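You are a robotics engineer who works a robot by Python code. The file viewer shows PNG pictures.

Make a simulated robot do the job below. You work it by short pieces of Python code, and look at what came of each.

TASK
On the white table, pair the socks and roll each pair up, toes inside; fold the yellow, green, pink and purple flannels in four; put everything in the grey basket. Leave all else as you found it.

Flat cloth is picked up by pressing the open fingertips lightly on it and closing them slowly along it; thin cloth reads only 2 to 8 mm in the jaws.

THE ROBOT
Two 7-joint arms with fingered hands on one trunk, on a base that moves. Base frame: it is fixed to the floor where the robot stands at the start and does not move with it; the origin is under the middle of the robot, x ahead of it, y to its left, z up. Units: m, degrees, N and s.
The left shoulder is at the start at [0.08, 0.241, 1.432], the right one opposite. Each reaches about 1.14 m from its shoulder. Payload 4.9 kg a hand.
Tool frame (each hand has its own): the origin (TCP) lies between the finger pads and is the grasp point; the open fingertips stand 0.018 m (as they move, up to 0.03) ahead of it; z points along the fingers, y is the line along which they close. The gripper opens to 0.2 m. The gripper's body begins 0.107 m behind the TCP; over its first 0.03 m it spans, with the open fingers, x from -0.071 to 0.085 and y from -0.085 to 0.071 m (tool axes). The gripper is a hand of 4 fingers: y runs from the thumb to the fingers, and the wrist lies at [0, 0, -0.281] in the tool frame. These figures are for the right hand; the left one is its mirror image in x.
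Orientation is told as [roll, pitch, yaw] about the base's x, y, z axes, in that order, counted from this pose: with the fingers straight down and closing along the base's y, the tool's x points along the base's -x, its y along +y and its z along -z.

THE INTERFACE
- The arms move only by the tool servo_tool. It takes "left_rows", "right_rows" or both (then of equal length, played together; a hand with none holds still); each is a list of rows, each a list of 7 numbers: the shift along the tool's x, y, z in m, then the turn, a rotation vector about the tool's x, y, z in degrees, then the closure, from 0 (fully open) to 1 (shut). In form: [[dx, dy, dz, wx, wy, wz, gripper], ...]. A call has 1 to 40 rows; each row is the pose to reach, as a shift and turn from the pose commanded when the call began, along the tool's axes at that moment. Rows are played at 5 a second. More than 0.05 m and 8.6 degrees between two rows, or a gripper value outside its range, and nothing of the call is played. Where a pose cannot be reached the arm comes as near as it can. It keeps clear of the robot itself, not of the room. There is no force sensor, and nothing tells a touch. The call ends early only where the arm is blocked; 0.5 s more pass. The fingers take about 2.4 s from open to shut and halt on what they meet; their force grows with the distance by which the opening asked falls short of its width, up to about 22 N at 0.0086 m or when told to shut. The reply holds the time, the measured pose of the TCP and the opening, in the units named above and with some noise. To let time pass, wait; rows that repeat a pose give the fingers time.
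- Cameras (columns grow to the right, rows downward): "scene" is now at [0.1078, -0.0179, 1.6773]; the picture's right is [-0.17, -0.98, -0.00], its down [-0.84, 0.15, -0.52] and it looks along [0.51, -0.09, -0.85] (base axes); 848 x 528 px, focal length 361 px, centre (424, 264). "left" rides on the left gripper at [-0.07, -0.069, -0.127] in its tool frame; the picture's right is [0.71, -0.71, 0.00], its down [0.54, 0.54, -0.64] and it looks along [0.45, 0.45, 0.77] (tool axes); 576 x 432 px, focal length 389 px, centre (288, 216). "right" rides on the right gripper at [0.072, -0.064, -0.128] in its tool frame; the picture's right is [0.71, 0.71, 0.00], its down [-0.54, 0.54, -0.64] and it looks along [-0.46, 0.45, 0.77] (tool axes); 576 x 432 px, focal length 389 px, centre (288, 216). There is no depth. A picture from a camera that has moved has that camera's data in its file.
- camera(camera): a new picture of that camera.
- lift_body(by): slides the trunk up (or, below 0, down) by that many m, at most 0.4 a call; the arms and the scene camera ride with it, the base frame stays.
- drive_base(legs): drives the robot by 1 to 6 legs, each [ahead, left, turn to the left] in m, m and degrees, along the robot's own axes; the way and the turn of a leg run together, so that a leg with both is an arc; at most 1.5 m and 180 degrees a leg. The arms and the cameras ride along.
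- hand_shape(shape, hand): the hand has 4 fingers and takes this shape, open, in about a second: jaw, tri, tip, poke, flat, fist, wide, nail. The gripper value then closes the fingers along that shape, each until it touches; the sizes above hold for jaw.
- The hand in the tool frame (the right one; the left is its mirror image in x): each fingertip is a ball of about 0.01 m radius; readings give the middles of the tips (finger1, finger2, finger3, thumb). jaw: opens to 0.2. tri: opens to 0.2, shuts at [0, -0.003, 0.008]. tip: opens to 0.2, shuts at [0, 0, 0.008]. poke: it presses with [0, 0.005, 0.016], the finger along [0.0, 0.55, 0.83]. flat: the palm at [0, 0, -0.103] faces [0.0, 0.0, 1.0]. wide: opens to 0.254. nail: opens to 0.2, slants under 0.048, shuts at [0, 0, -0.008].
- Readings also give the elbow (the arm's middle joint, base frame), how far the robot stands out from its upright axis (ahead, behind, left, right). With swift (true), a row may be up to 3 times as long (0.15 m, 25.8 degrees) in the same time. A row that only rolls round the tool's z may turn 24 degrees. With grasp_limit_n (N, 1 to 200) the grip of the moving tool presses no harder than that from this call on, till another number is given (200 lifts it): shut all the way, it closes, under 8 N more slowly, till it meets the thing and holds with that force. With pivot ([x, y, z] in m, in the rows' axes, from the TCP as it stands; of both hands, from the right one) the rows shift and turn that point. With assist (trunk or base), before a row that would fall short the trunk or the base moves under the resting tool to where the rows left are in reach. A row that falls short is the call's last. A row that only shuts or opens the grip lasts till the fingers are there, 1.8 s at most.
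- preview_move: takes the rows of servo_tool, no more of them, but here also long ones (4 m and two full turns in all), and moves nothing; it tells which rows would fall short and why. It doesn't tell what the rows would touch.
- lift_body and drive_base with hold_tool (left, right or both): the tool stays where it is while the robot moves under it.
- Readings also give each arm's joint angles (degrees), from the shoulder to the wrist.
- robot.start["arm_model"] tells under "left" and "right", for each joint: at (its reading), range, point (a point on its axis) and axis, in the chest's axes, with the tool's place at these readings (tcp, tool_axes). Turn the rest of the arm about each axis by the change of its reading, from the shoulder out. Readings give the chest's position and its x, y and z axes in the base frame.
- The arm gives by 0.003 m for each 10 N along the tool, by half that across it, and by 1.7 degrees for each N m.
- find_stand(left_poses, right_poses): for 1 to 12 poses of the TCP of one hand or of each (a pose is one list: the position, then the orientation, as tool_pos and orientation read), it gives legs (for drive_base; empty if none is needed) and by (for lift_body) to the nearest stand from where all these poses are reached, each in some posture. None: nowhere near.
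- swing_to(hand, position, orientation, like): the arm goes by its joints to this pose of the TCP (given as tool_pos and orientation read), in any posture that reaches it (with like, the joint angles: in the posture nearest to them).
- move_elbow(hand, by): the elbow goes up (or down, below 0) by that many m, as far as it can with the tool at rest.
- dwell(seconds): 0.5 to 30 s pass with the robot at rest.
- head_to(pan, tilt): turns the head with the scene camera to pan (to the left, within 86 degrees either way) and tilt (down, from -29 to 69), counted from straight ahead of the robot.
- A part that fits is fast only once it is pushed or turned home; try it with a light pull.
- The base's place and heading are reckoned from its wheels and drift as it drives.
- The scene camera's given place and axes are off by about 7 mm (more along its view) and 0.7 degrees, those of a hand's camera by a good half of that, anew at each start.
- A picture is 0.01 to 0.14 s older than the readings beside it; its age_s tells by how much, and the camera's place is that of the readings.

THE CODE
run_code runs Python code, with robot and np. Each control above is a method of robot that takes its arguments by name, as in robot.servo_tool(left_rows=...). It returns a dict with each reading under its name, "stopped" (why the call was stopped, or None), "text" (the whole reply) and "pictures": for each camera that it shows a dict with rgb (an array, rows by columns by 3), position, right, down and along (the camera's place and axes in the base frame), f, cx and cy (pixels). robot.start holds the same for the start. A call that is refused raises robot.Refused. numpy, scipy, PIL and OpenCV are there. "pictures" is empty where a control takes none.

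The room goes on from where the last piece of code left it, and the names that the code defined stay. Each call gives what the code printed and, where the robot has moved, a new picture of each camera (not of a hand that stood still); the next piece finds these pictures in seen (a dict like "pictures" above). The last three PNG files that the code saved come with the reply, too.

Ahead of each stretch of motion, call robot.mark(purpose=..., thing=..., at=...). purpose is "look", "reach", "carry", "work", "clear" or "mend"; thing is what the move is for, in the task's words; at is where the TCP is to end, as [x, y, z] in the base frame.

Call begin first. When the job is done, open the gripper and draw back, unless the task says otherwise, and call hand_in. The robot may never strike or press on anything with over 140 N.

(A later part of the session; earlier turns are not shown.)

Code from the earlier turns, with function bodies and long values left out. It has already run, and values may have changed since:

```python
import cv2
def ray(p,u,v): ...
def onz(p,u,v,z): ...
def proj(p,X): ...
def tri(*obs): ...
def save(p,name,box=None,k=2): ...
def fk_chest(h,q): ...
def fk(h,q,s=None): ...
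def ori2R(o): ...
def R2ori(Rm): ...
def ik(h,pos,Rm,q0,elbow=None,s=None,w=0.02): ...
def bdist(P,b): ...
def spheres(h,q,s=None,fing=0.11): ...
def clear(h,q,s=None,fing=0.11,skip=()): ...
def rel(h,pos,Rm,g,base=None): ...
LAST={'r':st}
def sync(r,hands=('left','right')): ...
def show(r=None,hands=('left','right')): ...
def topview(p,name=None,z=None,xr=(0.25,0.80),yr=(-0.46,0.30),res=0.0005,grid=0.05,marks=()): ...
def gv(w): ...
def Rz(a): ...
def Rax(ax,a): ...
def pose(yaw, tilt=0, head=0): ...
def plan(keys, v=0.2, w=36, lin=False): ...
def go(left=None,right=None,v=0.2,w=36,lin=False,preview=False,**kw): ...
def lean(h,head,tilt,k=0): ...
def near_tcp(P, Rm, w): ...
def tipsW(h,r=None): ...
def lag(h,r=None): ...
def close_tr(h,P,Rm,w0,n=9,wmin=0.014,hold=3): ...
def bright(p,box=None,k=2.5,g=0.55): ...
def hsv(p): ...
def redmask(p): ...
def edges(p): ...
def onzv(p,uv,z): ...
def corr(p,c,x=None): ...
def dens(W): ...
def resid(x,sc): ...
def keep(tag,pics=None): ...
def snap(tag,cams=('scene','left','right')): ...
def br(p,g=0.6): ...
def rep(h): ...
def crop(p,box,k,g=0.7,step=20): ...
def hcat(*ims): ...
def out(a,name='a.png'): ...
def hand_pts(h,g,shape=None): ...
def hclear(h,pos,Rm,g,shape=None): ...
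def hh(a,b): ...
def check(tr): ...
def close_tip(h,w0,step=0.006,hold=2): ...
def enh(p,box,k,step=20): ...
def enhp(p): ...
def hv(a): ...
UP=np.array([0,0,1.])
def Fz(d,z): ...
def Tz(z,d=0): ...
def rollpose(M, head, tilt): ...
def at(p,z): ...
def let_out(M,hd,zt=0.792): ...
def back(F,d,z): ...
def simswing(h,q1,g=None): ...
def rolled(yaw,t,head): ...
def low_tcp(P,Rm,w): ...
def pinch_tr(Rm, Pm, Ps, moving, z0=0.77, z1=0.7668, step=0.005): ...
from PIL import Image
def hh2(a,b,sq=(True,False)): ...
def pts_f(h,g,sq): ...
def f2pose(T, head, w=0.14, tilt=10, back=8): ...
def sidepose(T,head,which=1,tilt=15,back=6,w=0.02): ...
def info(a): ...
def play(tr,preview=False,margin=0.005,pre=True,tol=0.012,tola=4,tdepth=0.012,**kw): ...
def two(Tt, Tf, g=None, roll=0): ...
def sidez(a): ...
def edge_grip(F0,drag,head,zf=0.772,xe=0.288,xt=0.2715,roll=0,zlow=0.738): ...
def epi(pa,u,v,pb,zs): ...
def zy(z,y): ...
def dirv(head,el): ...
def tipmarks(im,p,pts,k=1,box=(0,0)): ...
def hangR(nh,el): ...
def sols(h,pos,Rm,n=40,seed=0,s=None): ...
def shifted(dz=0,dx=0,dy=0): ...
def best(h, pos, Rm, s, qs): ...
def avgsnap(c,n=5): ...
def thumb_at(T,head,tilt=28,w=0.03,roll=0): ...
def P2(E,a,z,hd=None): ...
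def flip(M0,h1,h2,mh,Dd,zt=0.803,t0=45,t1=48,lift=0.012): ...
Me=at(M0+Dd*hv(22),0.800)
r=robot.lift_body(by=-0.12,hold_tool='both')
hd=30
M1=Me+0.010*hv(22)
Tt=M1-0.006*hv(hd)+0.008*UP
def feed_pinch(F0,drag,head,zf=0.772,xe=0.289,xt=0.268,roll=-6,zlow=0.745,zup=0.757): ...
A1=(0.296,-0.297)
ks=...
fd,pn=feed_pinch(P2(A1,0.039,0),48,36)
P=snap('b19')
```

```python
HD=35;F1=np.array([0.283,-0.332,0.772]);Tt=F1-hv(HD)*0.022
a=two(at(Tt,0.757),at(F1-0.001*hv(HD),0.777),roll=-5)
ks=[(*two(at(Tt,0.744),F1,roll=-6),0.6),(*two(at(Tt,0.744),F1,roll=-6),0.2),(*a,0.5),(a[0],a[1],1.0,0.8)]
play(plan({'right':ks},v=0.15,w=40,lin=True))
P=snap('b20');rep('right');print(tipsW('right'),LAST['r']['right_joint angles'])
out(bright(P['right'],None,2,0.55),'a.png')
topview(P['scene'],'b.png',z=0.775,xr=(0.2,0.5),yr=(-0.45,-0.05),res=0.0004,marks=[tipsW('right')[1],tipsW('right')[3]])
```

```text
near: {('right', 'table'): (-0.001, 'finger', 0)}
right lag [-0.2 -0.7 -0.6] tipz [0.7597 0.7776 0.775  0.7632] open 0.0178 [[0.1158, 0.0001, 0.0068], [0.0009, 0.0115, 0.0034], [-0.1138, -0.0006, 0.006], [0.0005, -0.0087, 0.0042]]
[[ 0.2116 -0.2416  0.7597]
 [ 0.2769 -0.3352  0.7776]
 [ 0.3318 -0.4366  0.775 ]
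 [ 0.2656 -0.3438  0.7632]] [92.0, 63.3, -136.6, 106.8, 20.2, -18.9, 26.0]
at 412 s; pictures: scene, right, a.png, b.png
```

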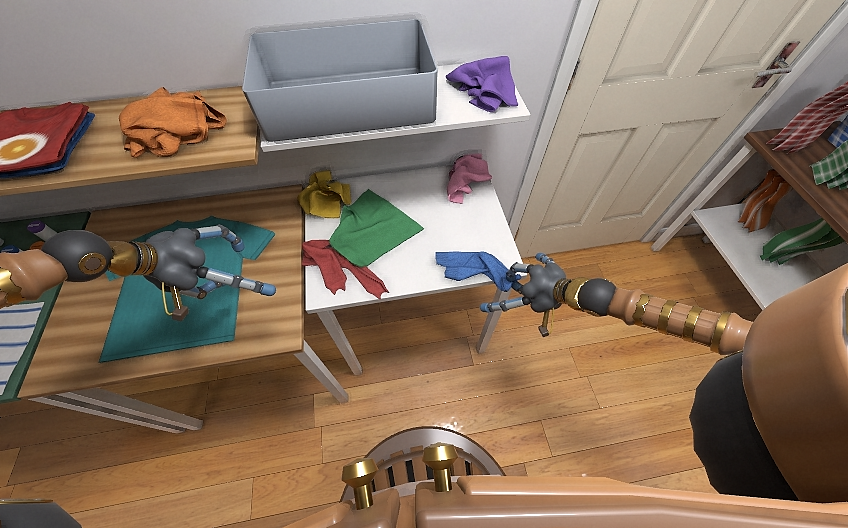

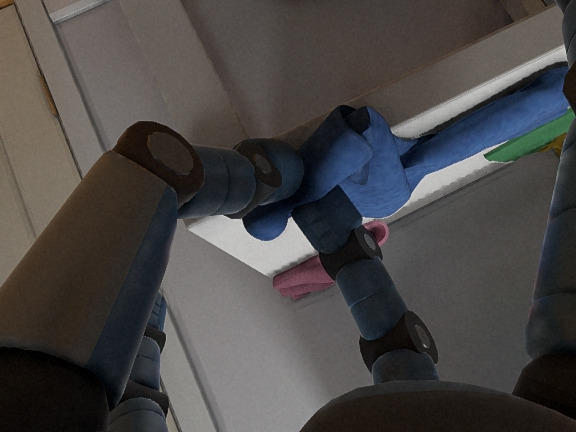

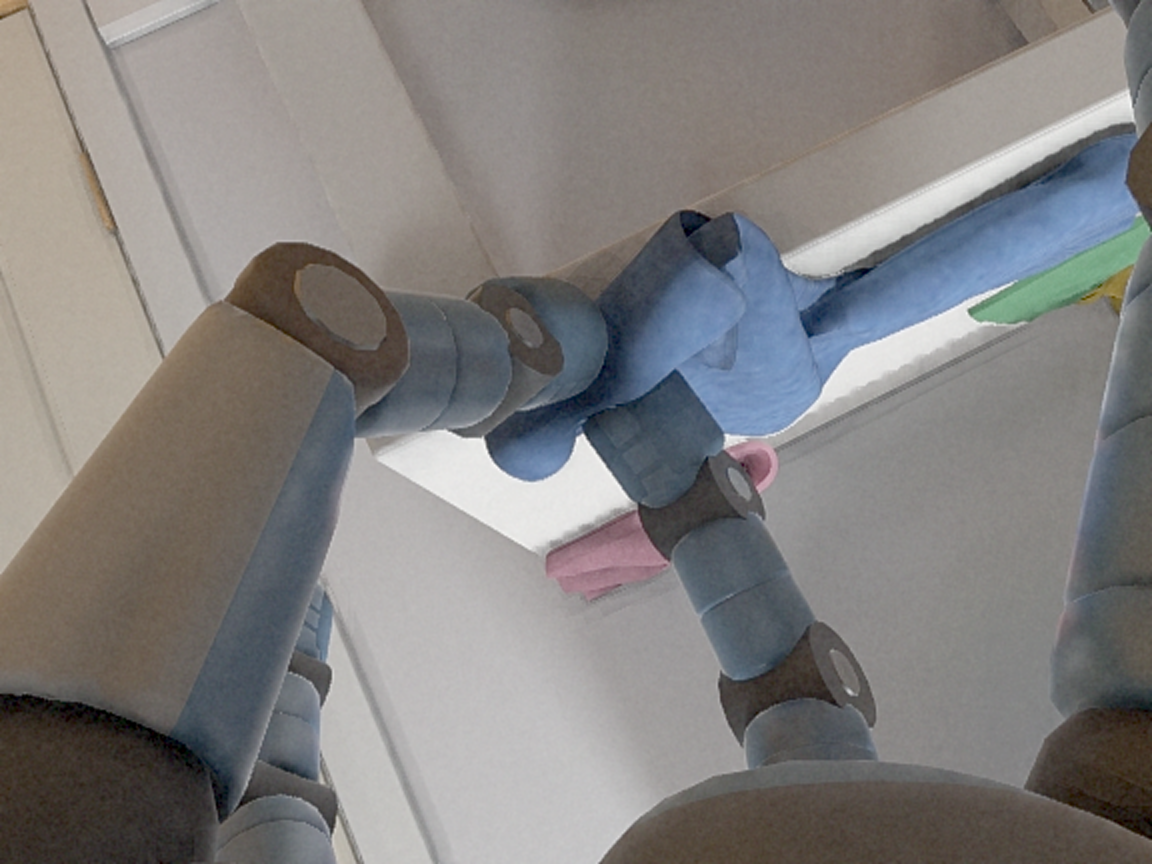

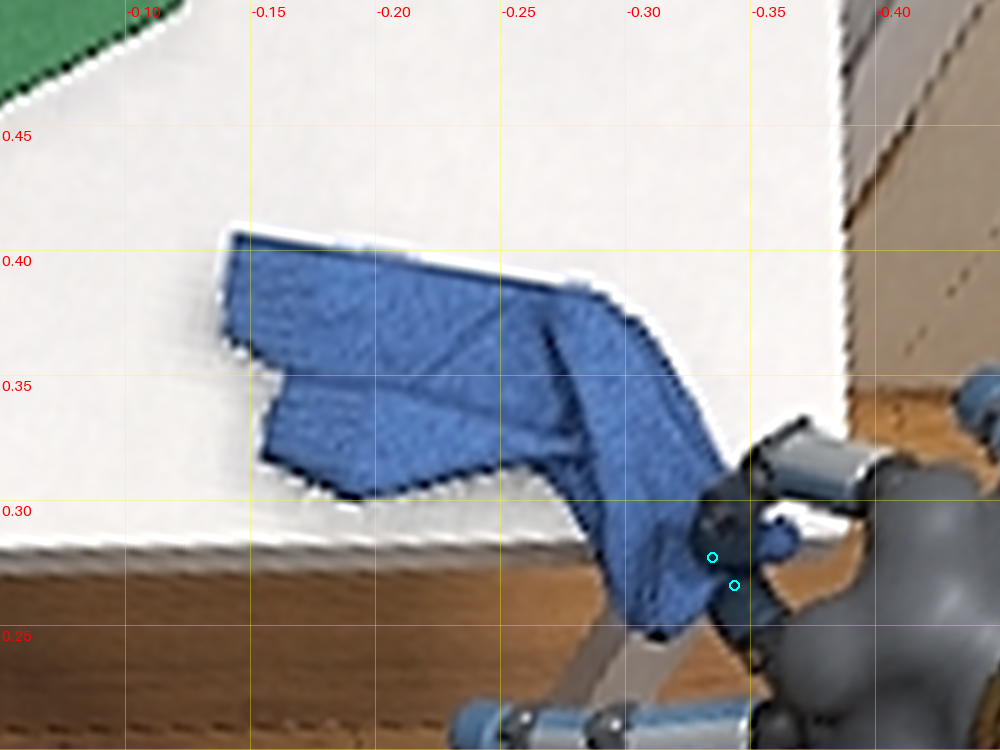

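```python
def flip_lay(h1,h2,mh,Dd,zt=0.803,zp=0.786,t1=46,lift=0.016):
    T=tipsW('right' if HAND=='right' else 'left');M0=(T[1]+T[3])/2
    ks=flip(M0,h1,h2,mh,Dd-0.008,t1=t1,zt=zt+0.002,lift=lift);M1=at(M0+Dd*hv(mh),zt);Tt=M1-0.006*hv(h2)+0.008*UP
    ks+=[(*rollpose(M1,h2,t1),1.0,0.4),(*two(Tt,M1+0.018*hv(h2)-0.008*UP),0.6),(*two(at(Tt+0.001*hv(h2),zt-0.002),at(M1+0.040*hv(h2),zt-0.006)),0.6),(*two(at(Tt,zp),at(M1+0.047*hv(h2),zp+0.016)),0.7)]
    return ks,M1
HAND='right'
ks,M1=flip_lay(35,35,33,0.08,zt=0.805,zp=0.787)
robot.mark(purpose='work',thing='blue socks',at=list(map(float,M1)))
play(plan({'right':ks},v=0.15,w=40))
P=snap('b21');rep('right');print(tipsW('right'))
out(bright(P['right'],None,2,0.55),'a.png')
topview(P['right'],'b.png',z=0.785,xr=(0.26,0.46),yr=(-0.38,-0.12),res=0.00025,grid=0.02,marks=[tipsW('right')[1],tipsW('right')[3]])
```

```text
near: {('right', 'table'): (0.009, 'finger', 0)}
right lag [-0.7 -0.4 -0.5] tipz [0.8157 0.8021 0.814  0.7865] open 0.036 [[0.1451, 0.0003, -0.0137], [0.0006, 0.028, 0.0085], [-0.1461, -0.0006, -0.0128], [0.0002, -0.0273, 0.0082]]
[[ 0.2662 -0.1693  0.8157]
 [ 0.3762 -0.2686  0.8021]
 [ 0.4331 -0.4079  0.814 ]
 [ 0.333  -0.2994  0.7865]]
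at 419 s; pictures: scene, right, a.png, b.png
```

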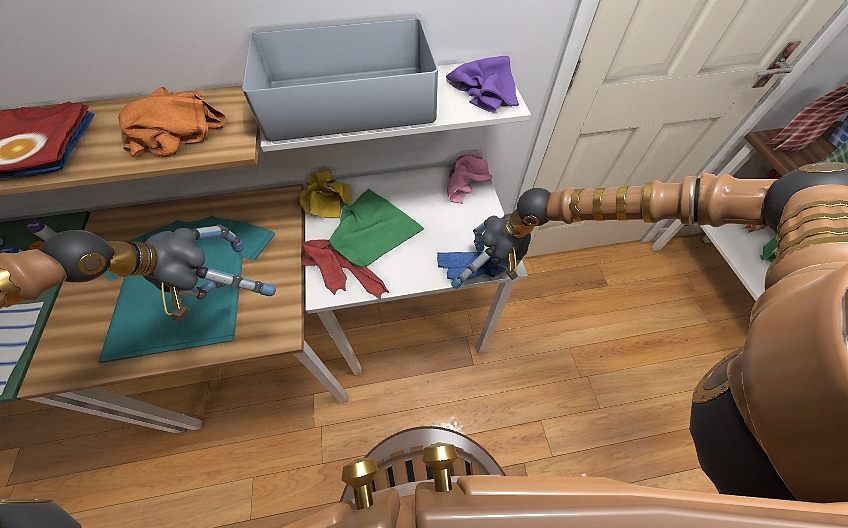

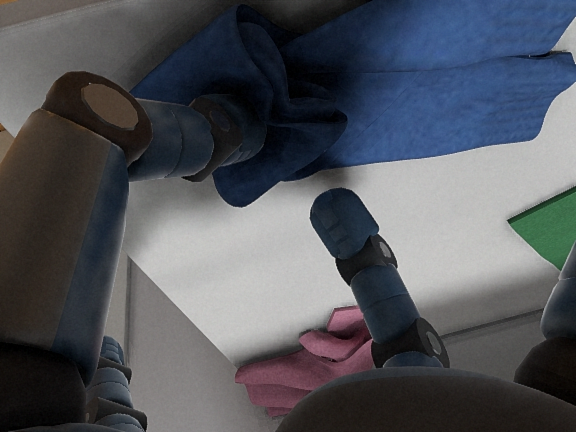

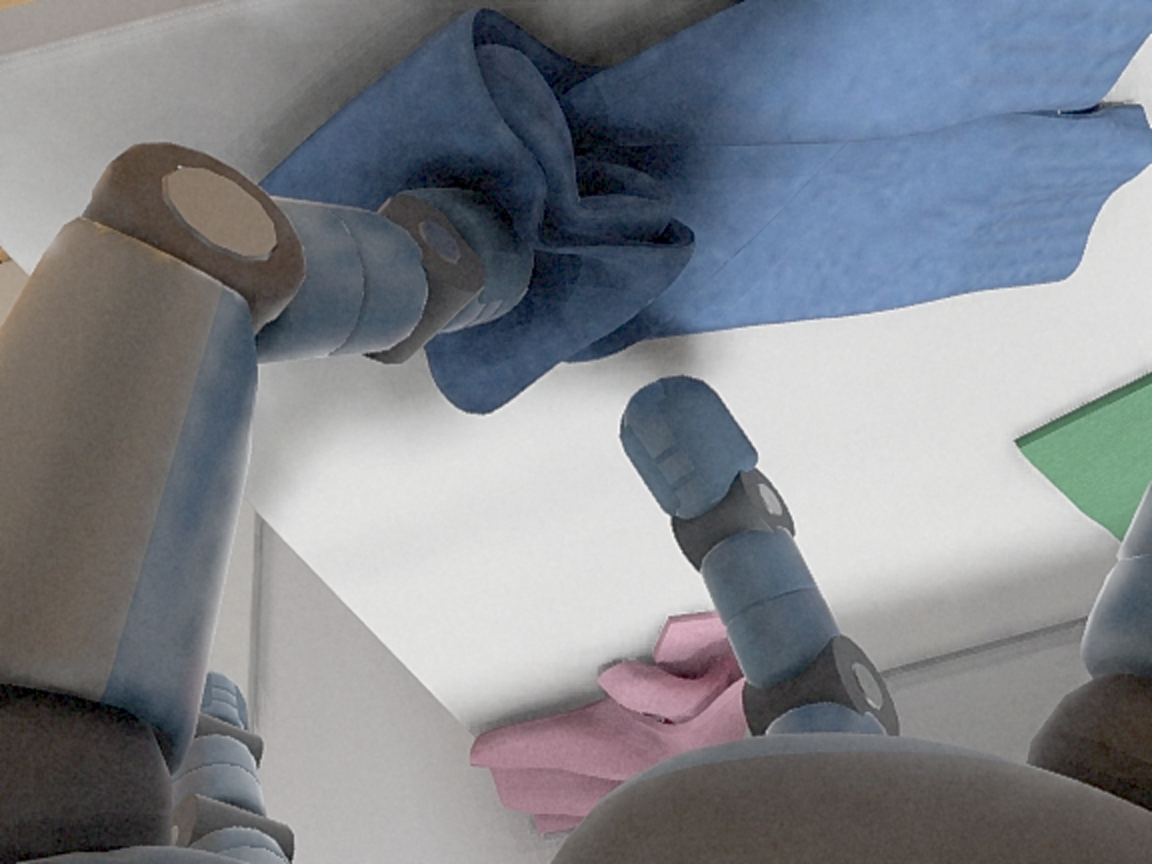

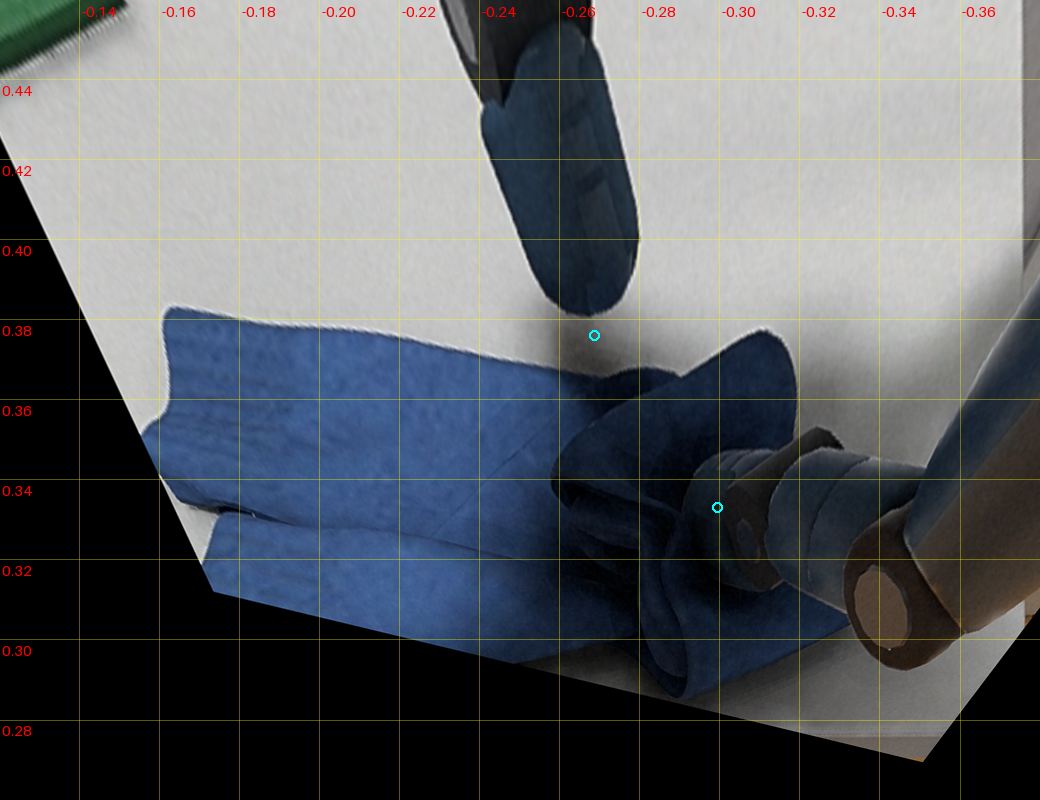

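```python
ps=avgsnap('scene');pr=avgsnap('right')
topview(ps,'a.png',xr=(0.24,0.80),yr=(-0.46,0.30),res=0.0007)
Image.fromarray(pr['rgb']).resize((1152,864),Image.BICUBIC).save('b.png')
Image.fromarray(ps['rgb']).save('c.png')
print(tipsW('right'))
```

```text
[[ 0.2662 -0.1693  0.8157]
 [ 0.3762 -0.2686  0.8021]
 [ 0.4331 -0.4079  0.814 ]
 [ 0.333  -0.2994  0.7865]]
at 419 s; pictures: a.png, b.png, c.png
```

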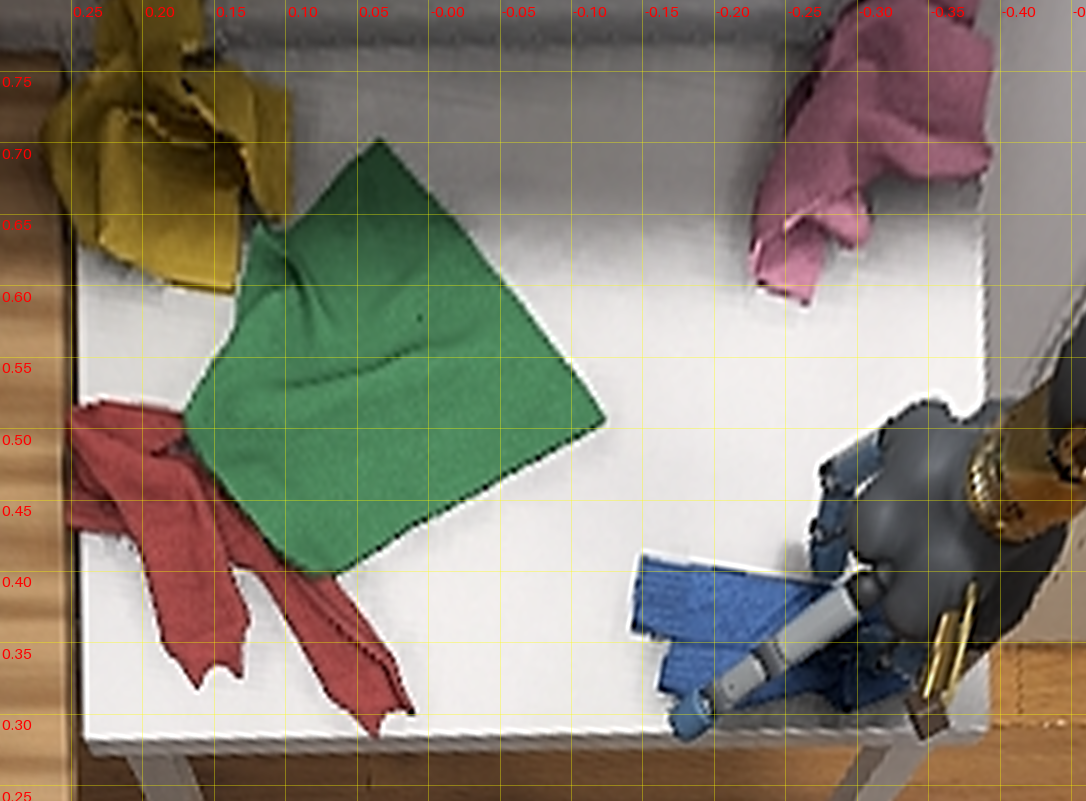

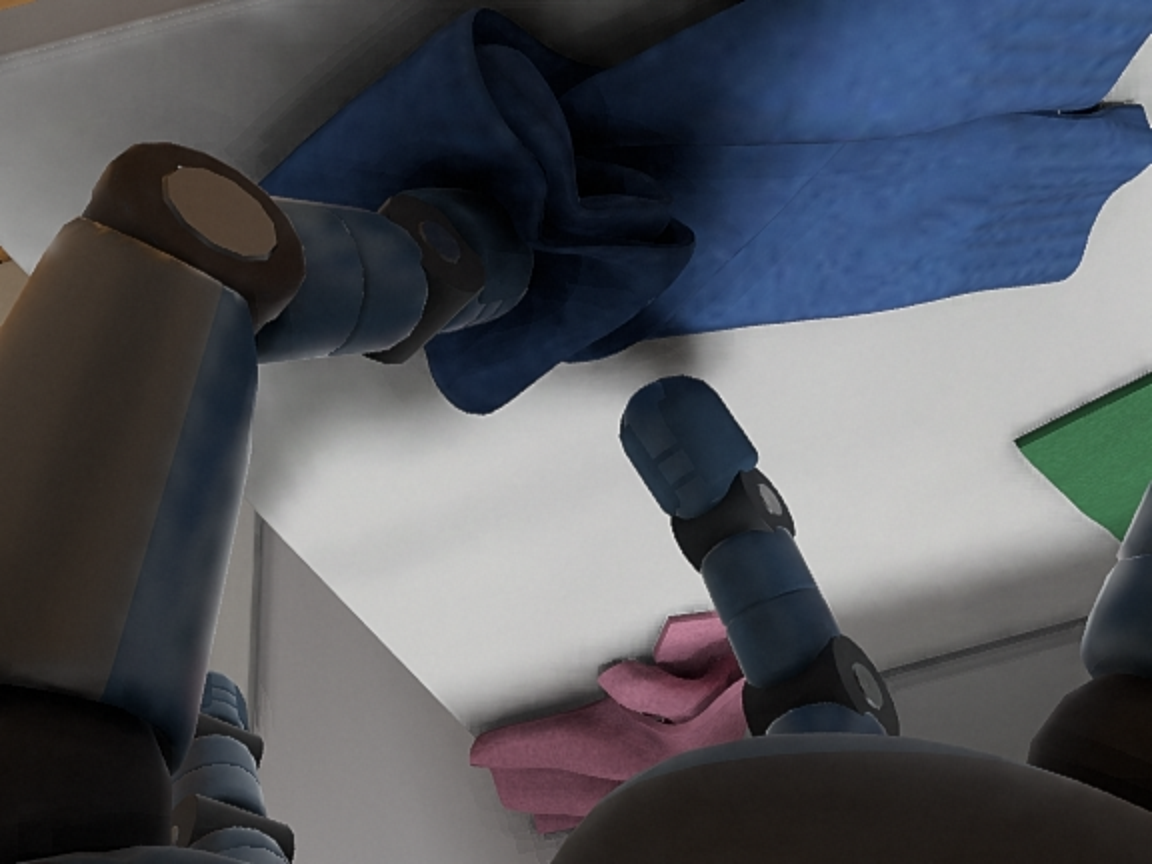

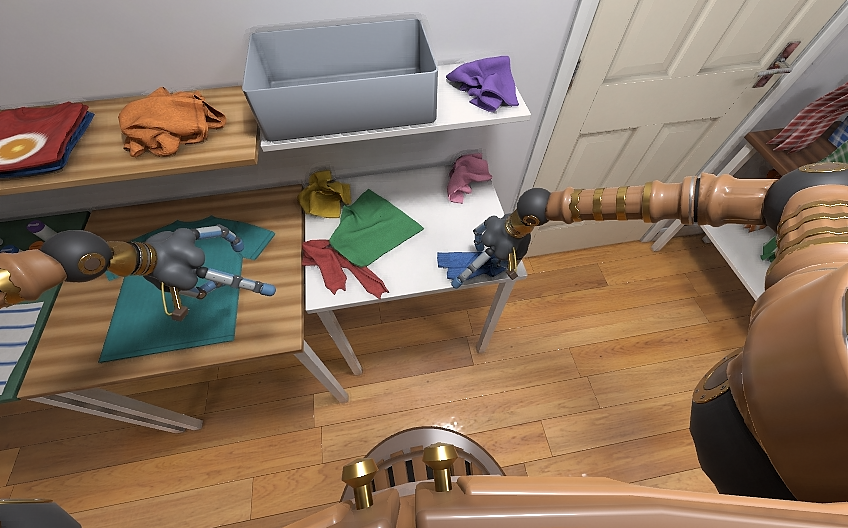

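```python
T=tipsW('right')
topview(pr,'a.png',z=0.785,xr=(0.24,0.44),yr=(-0.40,-0.12),res=0.00028,grid=0.02,marks=[T[1],T[3]])
topview(pr,'b.png',z=0.768,xr=(0.24,0.44),yr=(-0.40,-0.12),res=0.00028,grid=0.02,marks=[T[1],T[3]])
out(crop(pr,(100,0,420,240),3.5,0.55),'c.png')
print(LAST['r']['right_joints'] if 'right_joints' in LAST['r'] else [k for k in LAST['r']])
print(pr['position'])
```

```text
['stopped', 'text', 'time', 'left_tool_pos', 'left_orientation', 'left_opening', 'left_shape', 'left_fingertips', 'left_joint angles', 'left_elbow', 'right_tool_pos', 'right_orientation', 'right_opening', 'right_shape', 'right_fingertips', 'right_joint angles', 'right_elbow', 'trunk travel left (down, up)', 'robot x, y, heading', 'stands out', 'chest position', 'chest axes', 'head pan, tilt', 'pictures', "left joints allow a turn about the tool's z of", "right joints allow a turn about the tool's z of"]
[ 0.231  -0.2923  0.9055]
at 419 s; pictures: a.png, b.png, c.png
```

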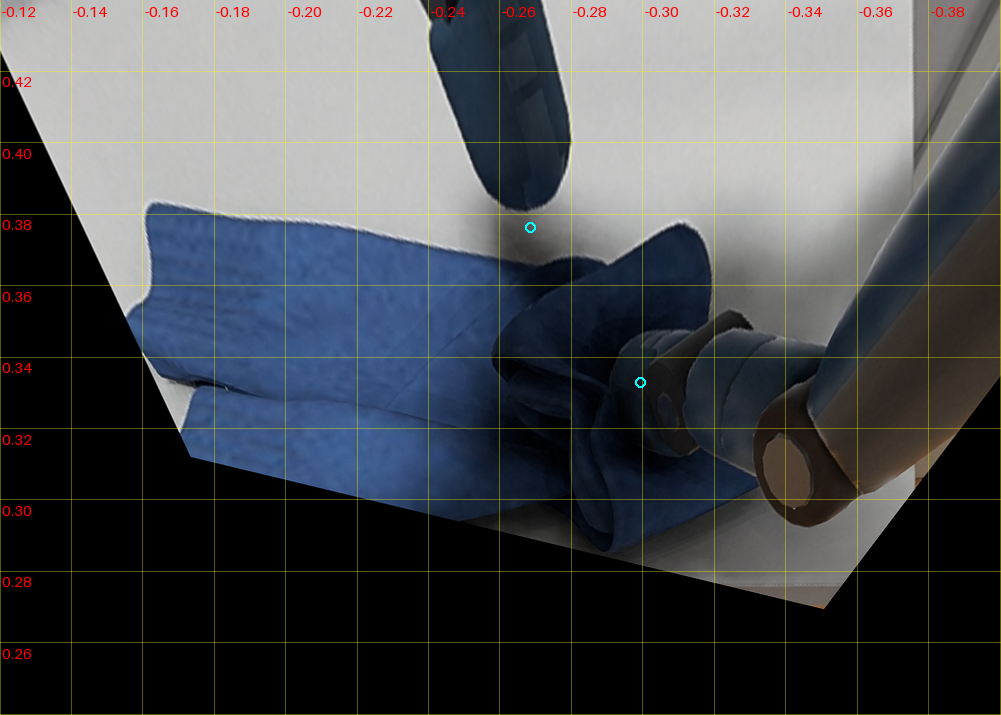

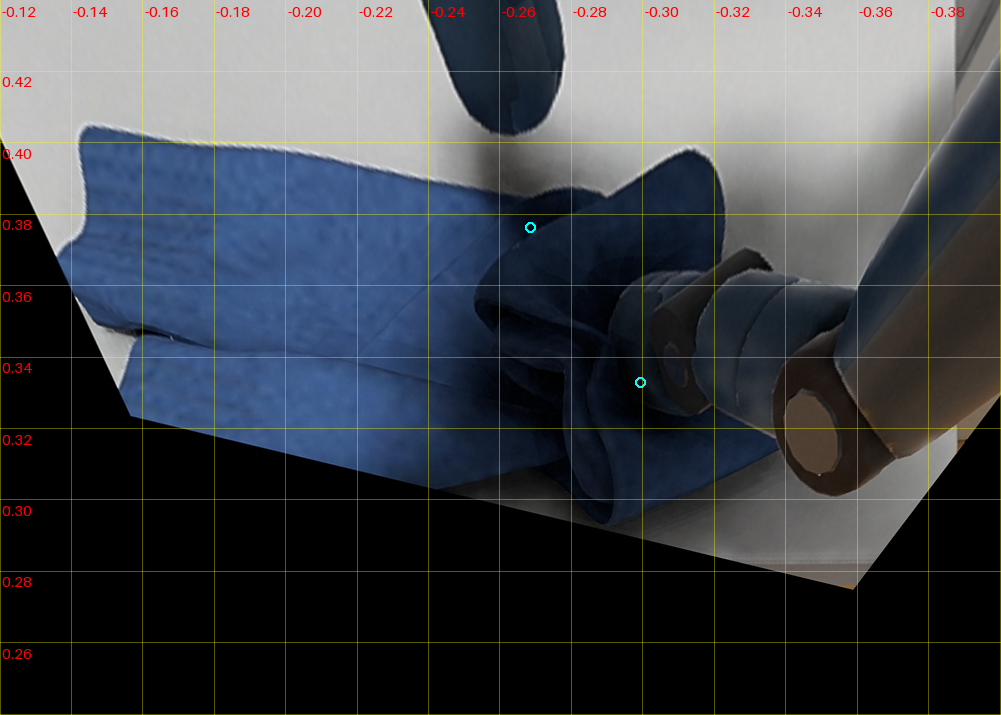

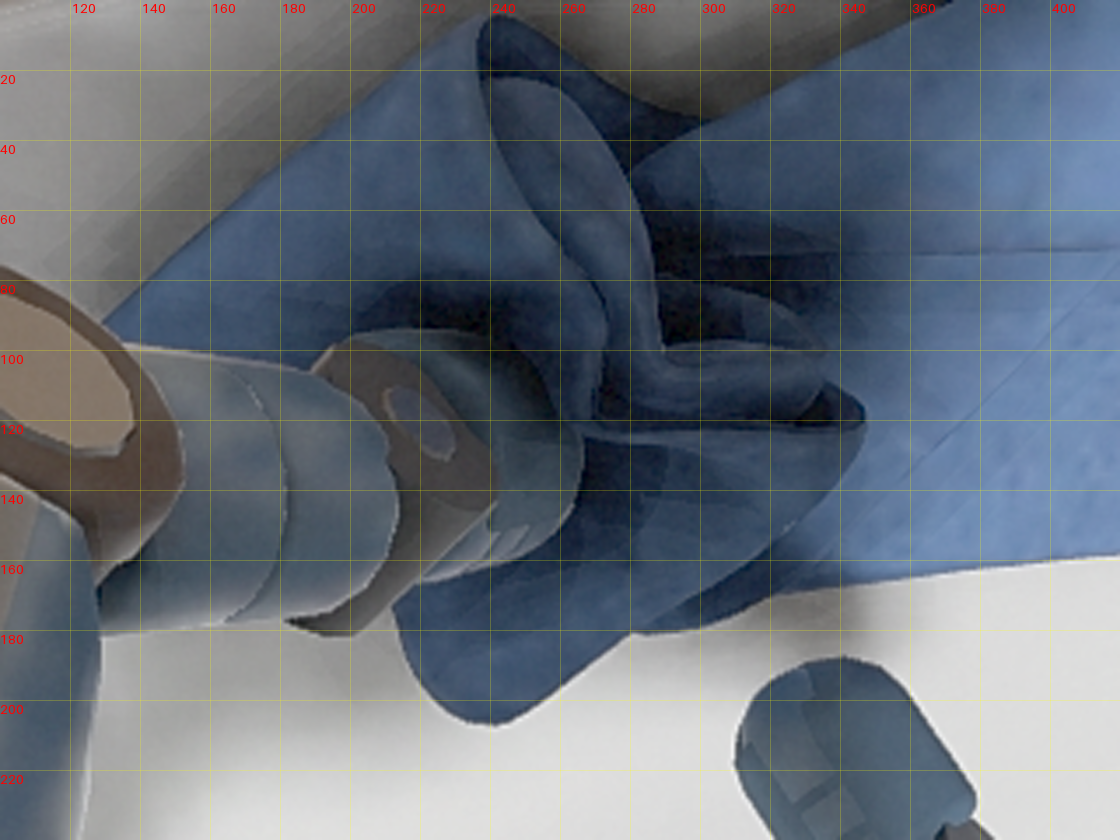

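```python
HAND='right'
T=tipsW('right');Tt=T[3].copy();h=hv(35)
F0=at(Tt-0.001*h,0.784)
ks=[(*two(at(Tt,0.788),at(Tt+0.026*h,0.799)),0.6),
    (*two(at(Tt-0.011*h,0.804),at(Tt+0.012*h,0.797)),0.6),
    (*two(at(Tt-0.028*h,0.804),at(Tt+0.000*h,0.787)),0.6),
    (*two(at(Tt-0.070*h,0.803),F0,roll=-3),0.7),
    (*two(at(Tt-0.092*h,0.780),F0,roll=-5),0.5)]
feed,pin=feed_pinch(F0,12,38,zf=0.783,xe=0.285,xt=0.266,roll=-6,zlow=0.742)
for k in ks+feed: print(k[0].round(3),round(k[2],2),sidez(k))
tr=plan({'right':ks+feed});play(tr,preview=True)
```

```text
[ 0.341 -0.294  0.801] 0.96 [[0.254, -0.178, 0.812], [0.42, -0.415, 0.812]]
[ 0.335 -0.298  0.808] 0.98 [[0.255, -0.177, 0.82], [0.421, -0.415, 0.82]]
[ 0.325 -0.305  0.802] 0.94 [[0.247, -0.183, 0.813], [0.413, -0.42, 0.813]]
[ 0.305 -0.318  0.801] 0.74 [[0.223, -0.198, 0.805], [0.392, -0.433, 0.82]]
[ 0.294 -0.326  0.79 ] 0.64 [[0.211, -0.206, 0.789], [0.376, -0.444, 0.815]]
[ 0.291 -0.316  0.775] 0.66 [[0.235, -0.182, 0.772], [0.339, -0.452, 0.8]]
[ 0.278 -0.32   0.769] 0.74 [[0.212, -0.19, 0.766], [0.331, -0.454, 0.791]]
[ 0.27  -0.321  0.767] 0.86 [[0.182, -0.205, 0.765], [0.339, -0.448, 0.78]]
near: {('right', 'table'): (0.007, 'finger', 30)}
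preview: 31 rows ['every row is in reach']
at 419 s; pictures: scene
```

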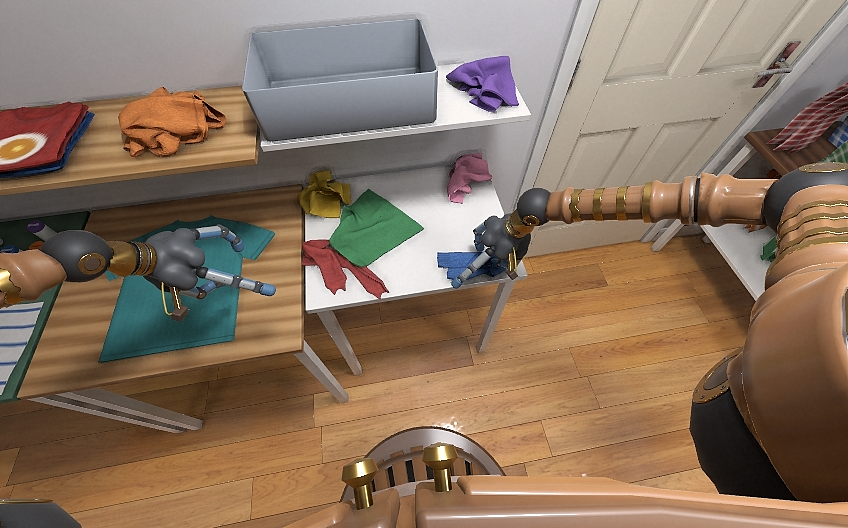

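```python
robot.mark(purpose='work',thing='blue pair of socks',at=feed[-1][0].tolist())
play(tr);rep('right');print(tipsW('right'))
ps=avgsnap('scene');pr=avgsnap('right');T=tipsW('right')
topview(ps,'a.png',xr=(0.22,0.46),yr=(-0.42,-0.10),res=0.0003,grid=0.02,marks=[T[1],T[3]])
topview(pr,'b.png',z=0.78,xr=(0.22,0.46),yr=(-0.42,-0.10),res=0.0003,grid=0.02,marks=[T[1],T[3]])
out(bright(pr,None,2,0.55),'c.png')
```

```text
near: {('right', 'table'): (0.007, 'finger', 30)}
right lag [-0.6 -0.1 -0.3] tipz [0.7643 0.7829 0.7777 0.743 ] open 0.033 [[0.1405, 0.001, -0.0091], [-0.0005, 0.0229, 0.0059], [-0.1405, -0.0004, -0.0089], [-0.0002, -0.0231, 0.0065]]
[[ 0.1867 -0.2069  0.7643]
 [ 0.2828 -0.3117  0.7829]
 [ 0.3383 -0.4431  0.7777]
 [ 0.2646 -0.3256  0.743 ]]
at 426 s; pictures: scene, right, a.png, b.png, c.png
```

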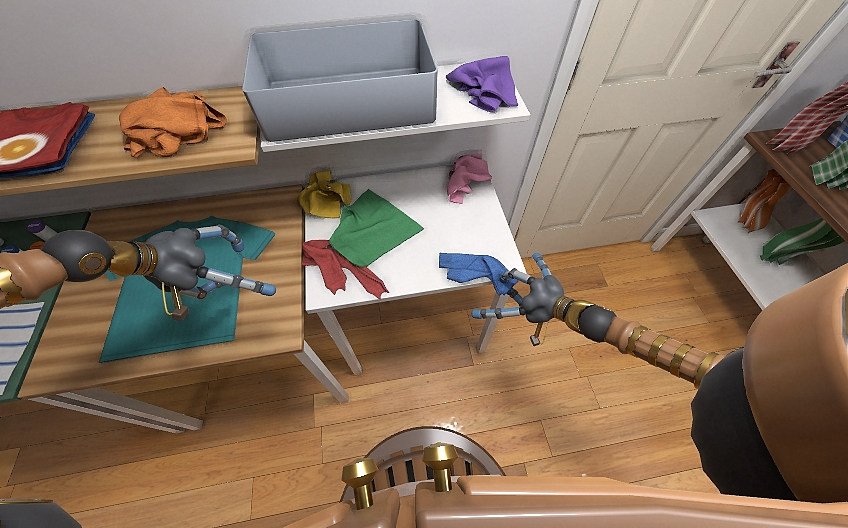

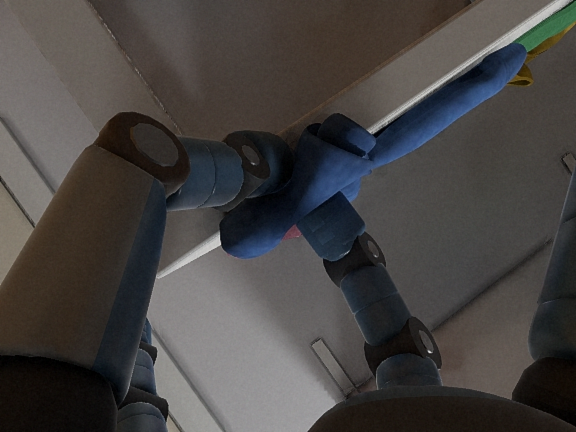

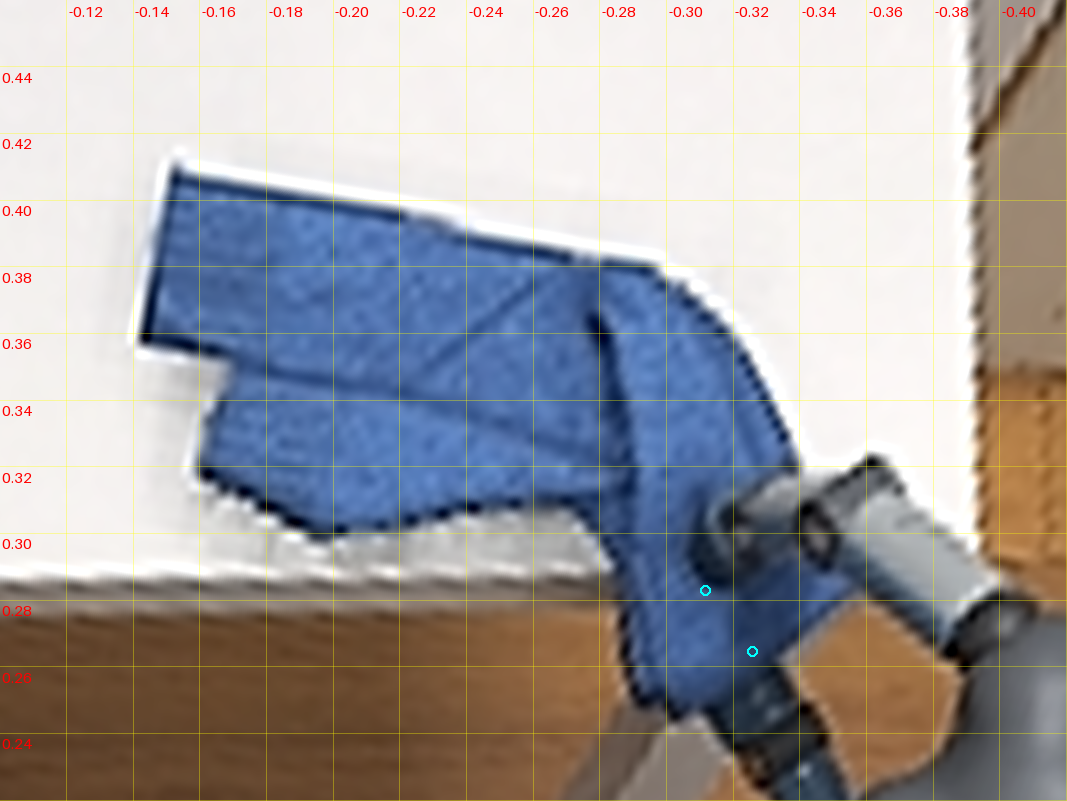

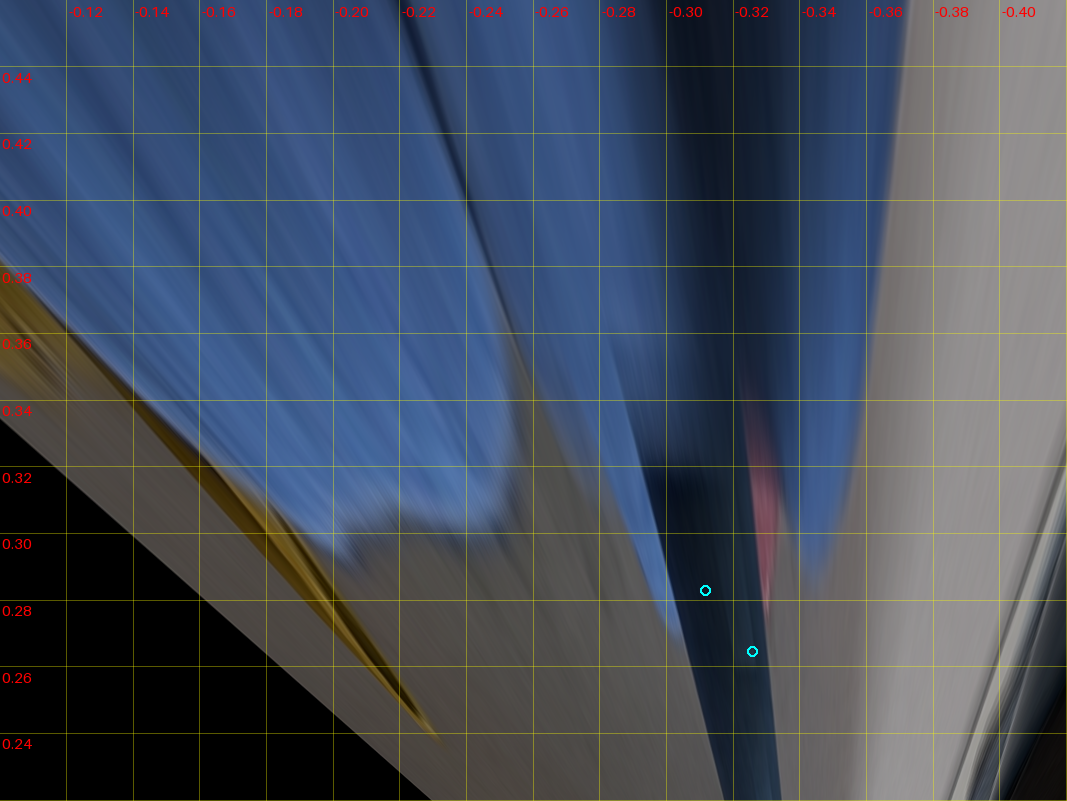

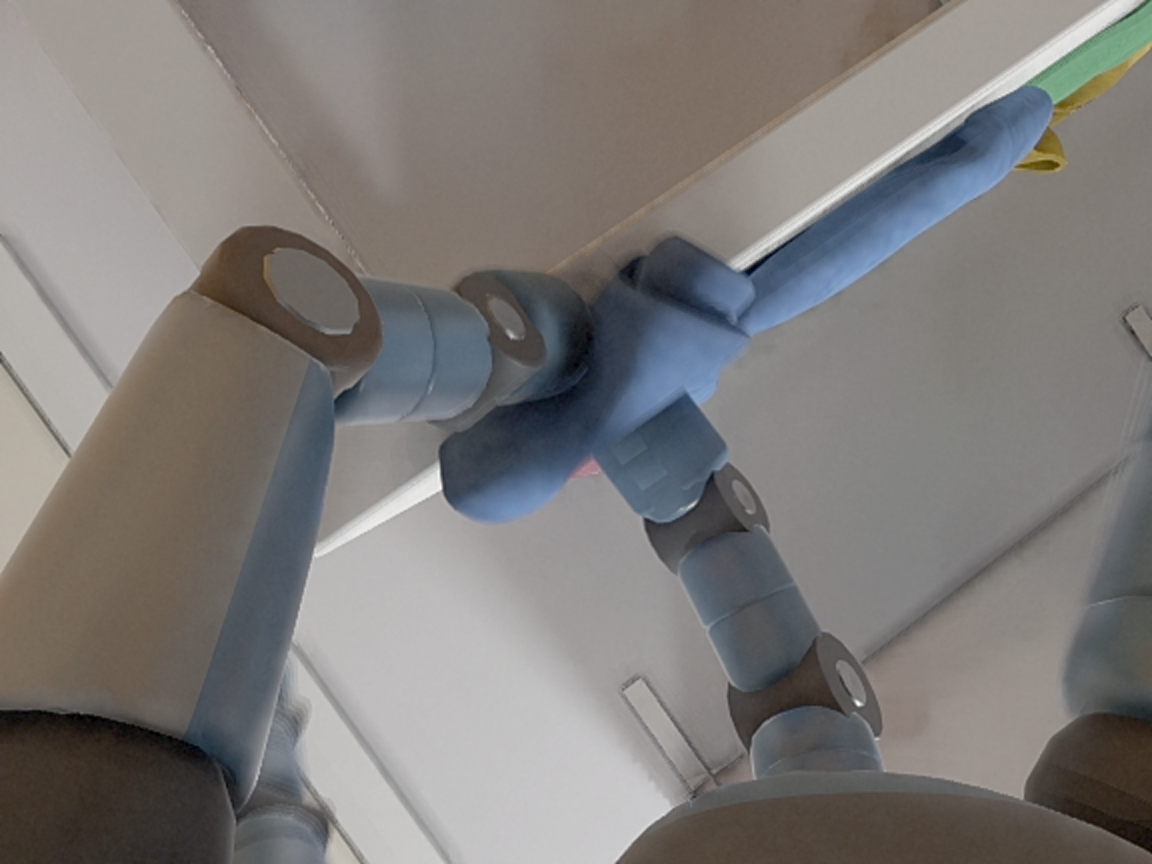

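```python
ps=avgsnap('scene',12)
a=ps['rgb'][245:305,432:532].astype(float)
b=a[...,2];b=np.clip((b-70)/(215-70),0,1)*255
b=cv2.resize(b,None,fx=11,fy=11,interpolation=cv2.INTER_LANCZOS4).clip(0,255).astype(np.uint8)
out(b,'a.png')
out(cv2.resize(ps['rgb'][245:305,432:532],None,fx=11,fy=11,interpolation=cv2.INTER_LANCZOS4),'b.png')
pr=avgsnap('right',8);out(bright(pr,(200,90,420,280),5,0.5),'c.png')
```

```text
at 427 s; pictures: a.png, b.png, c.png
```

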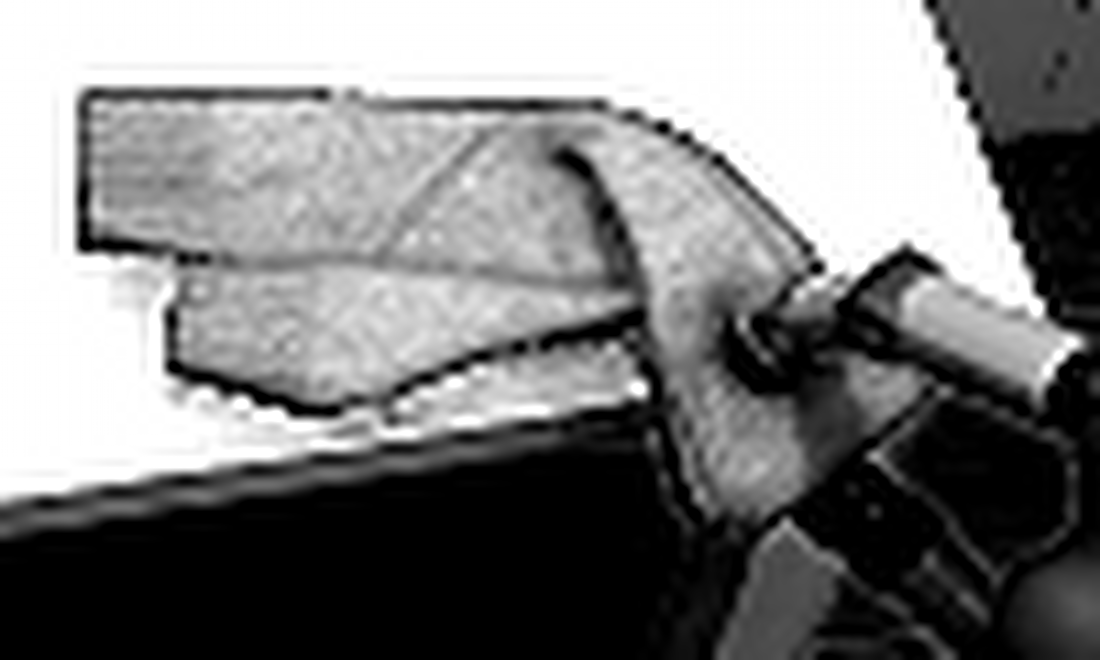

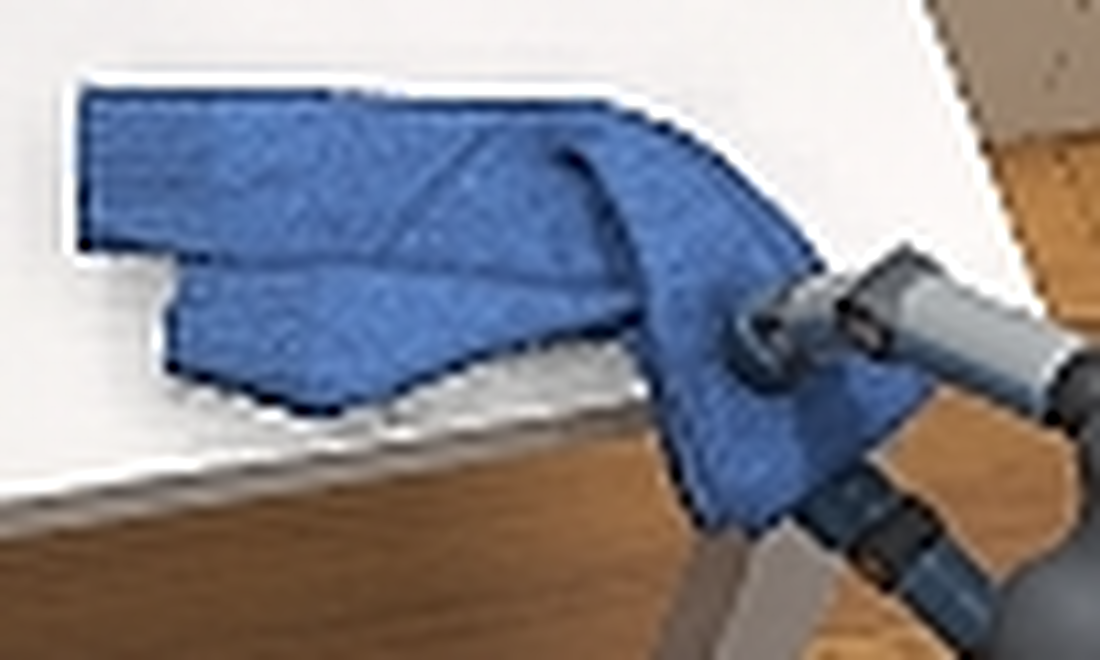

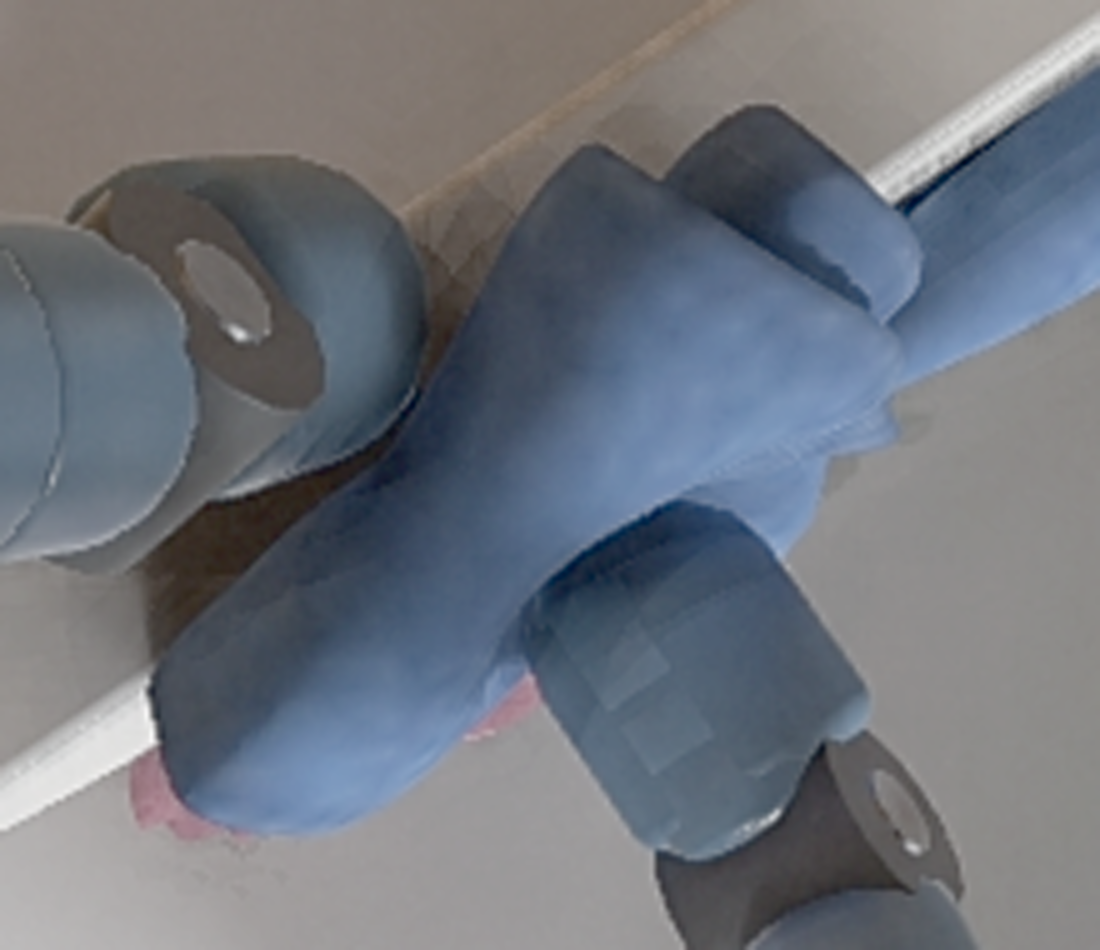

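```python
a0=two([0.2705,-0.3195,0.744],[0.2825,-0.312,0.782],roll=-6)
a1=two([0.2705,-0.3195,0.757],[0.281,-0.313,0.779],roll=-6)
pin=[(*a0,0.4),(*a1,0.5),(a1[0],a1[1],1.0,0.8)]
M0=np.array([0.276,-0.316,0.768])
fl=flip(M0,32,72,52,0.098,t1=46,zt=0.807,lift=0.016)
play(plan({'right':pin+fl}),preview=True)
robot.mark(purpose='reach',thing='blue pair of socks',at=a1[0].tolist())
go(right=pin);rep('right');T=tipsW('right');print(T,np.linalg.norm(T[1]-T[3]))
pr=avgsnap('right',4);out(bright(pr,None,2,0.55),'c.png')
```

```text
near: {('right', 'table'): (0.001, 'finger', 8)}
preview: 28 rows ['right hand would fall short: row 13, 14, 15, 16, 17, 18, 19, 20, 21, 22, 23, 24, 25, 26, 27, 28 (row 13: joint 3, 5 at its end (1 is at the shoulder); short by 0.004 m and 4.0 degrees; another posture of the arm reaches the last pose; with assist the robot looks for a place from which the rows are in reach)']
near: {('right', 'table'): (0.001, 'finger', 8)}
right lag [-0.5 -0.4 -0.9] tipz [0.7621 0.7788 0.7745 0.7581] open 0.0205 [[0.1159, 0.0003, 0.0063], [-0.0001, 0.0109, 0.0036], [-0.1155, 0.0004, 0.006], [0.0003, -0.0125, 0.0041]]
[[ 0.2224 -0.2136  0.7621]
 [ 0.2763 -0.3156  0.7788]
 [ 0.3253 -0.4205  0.7745]
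 [ 0.2668 -0.3211  0.7581]] 0.023408759044426054
at 431 s; pictures: scene, right, c.png
```

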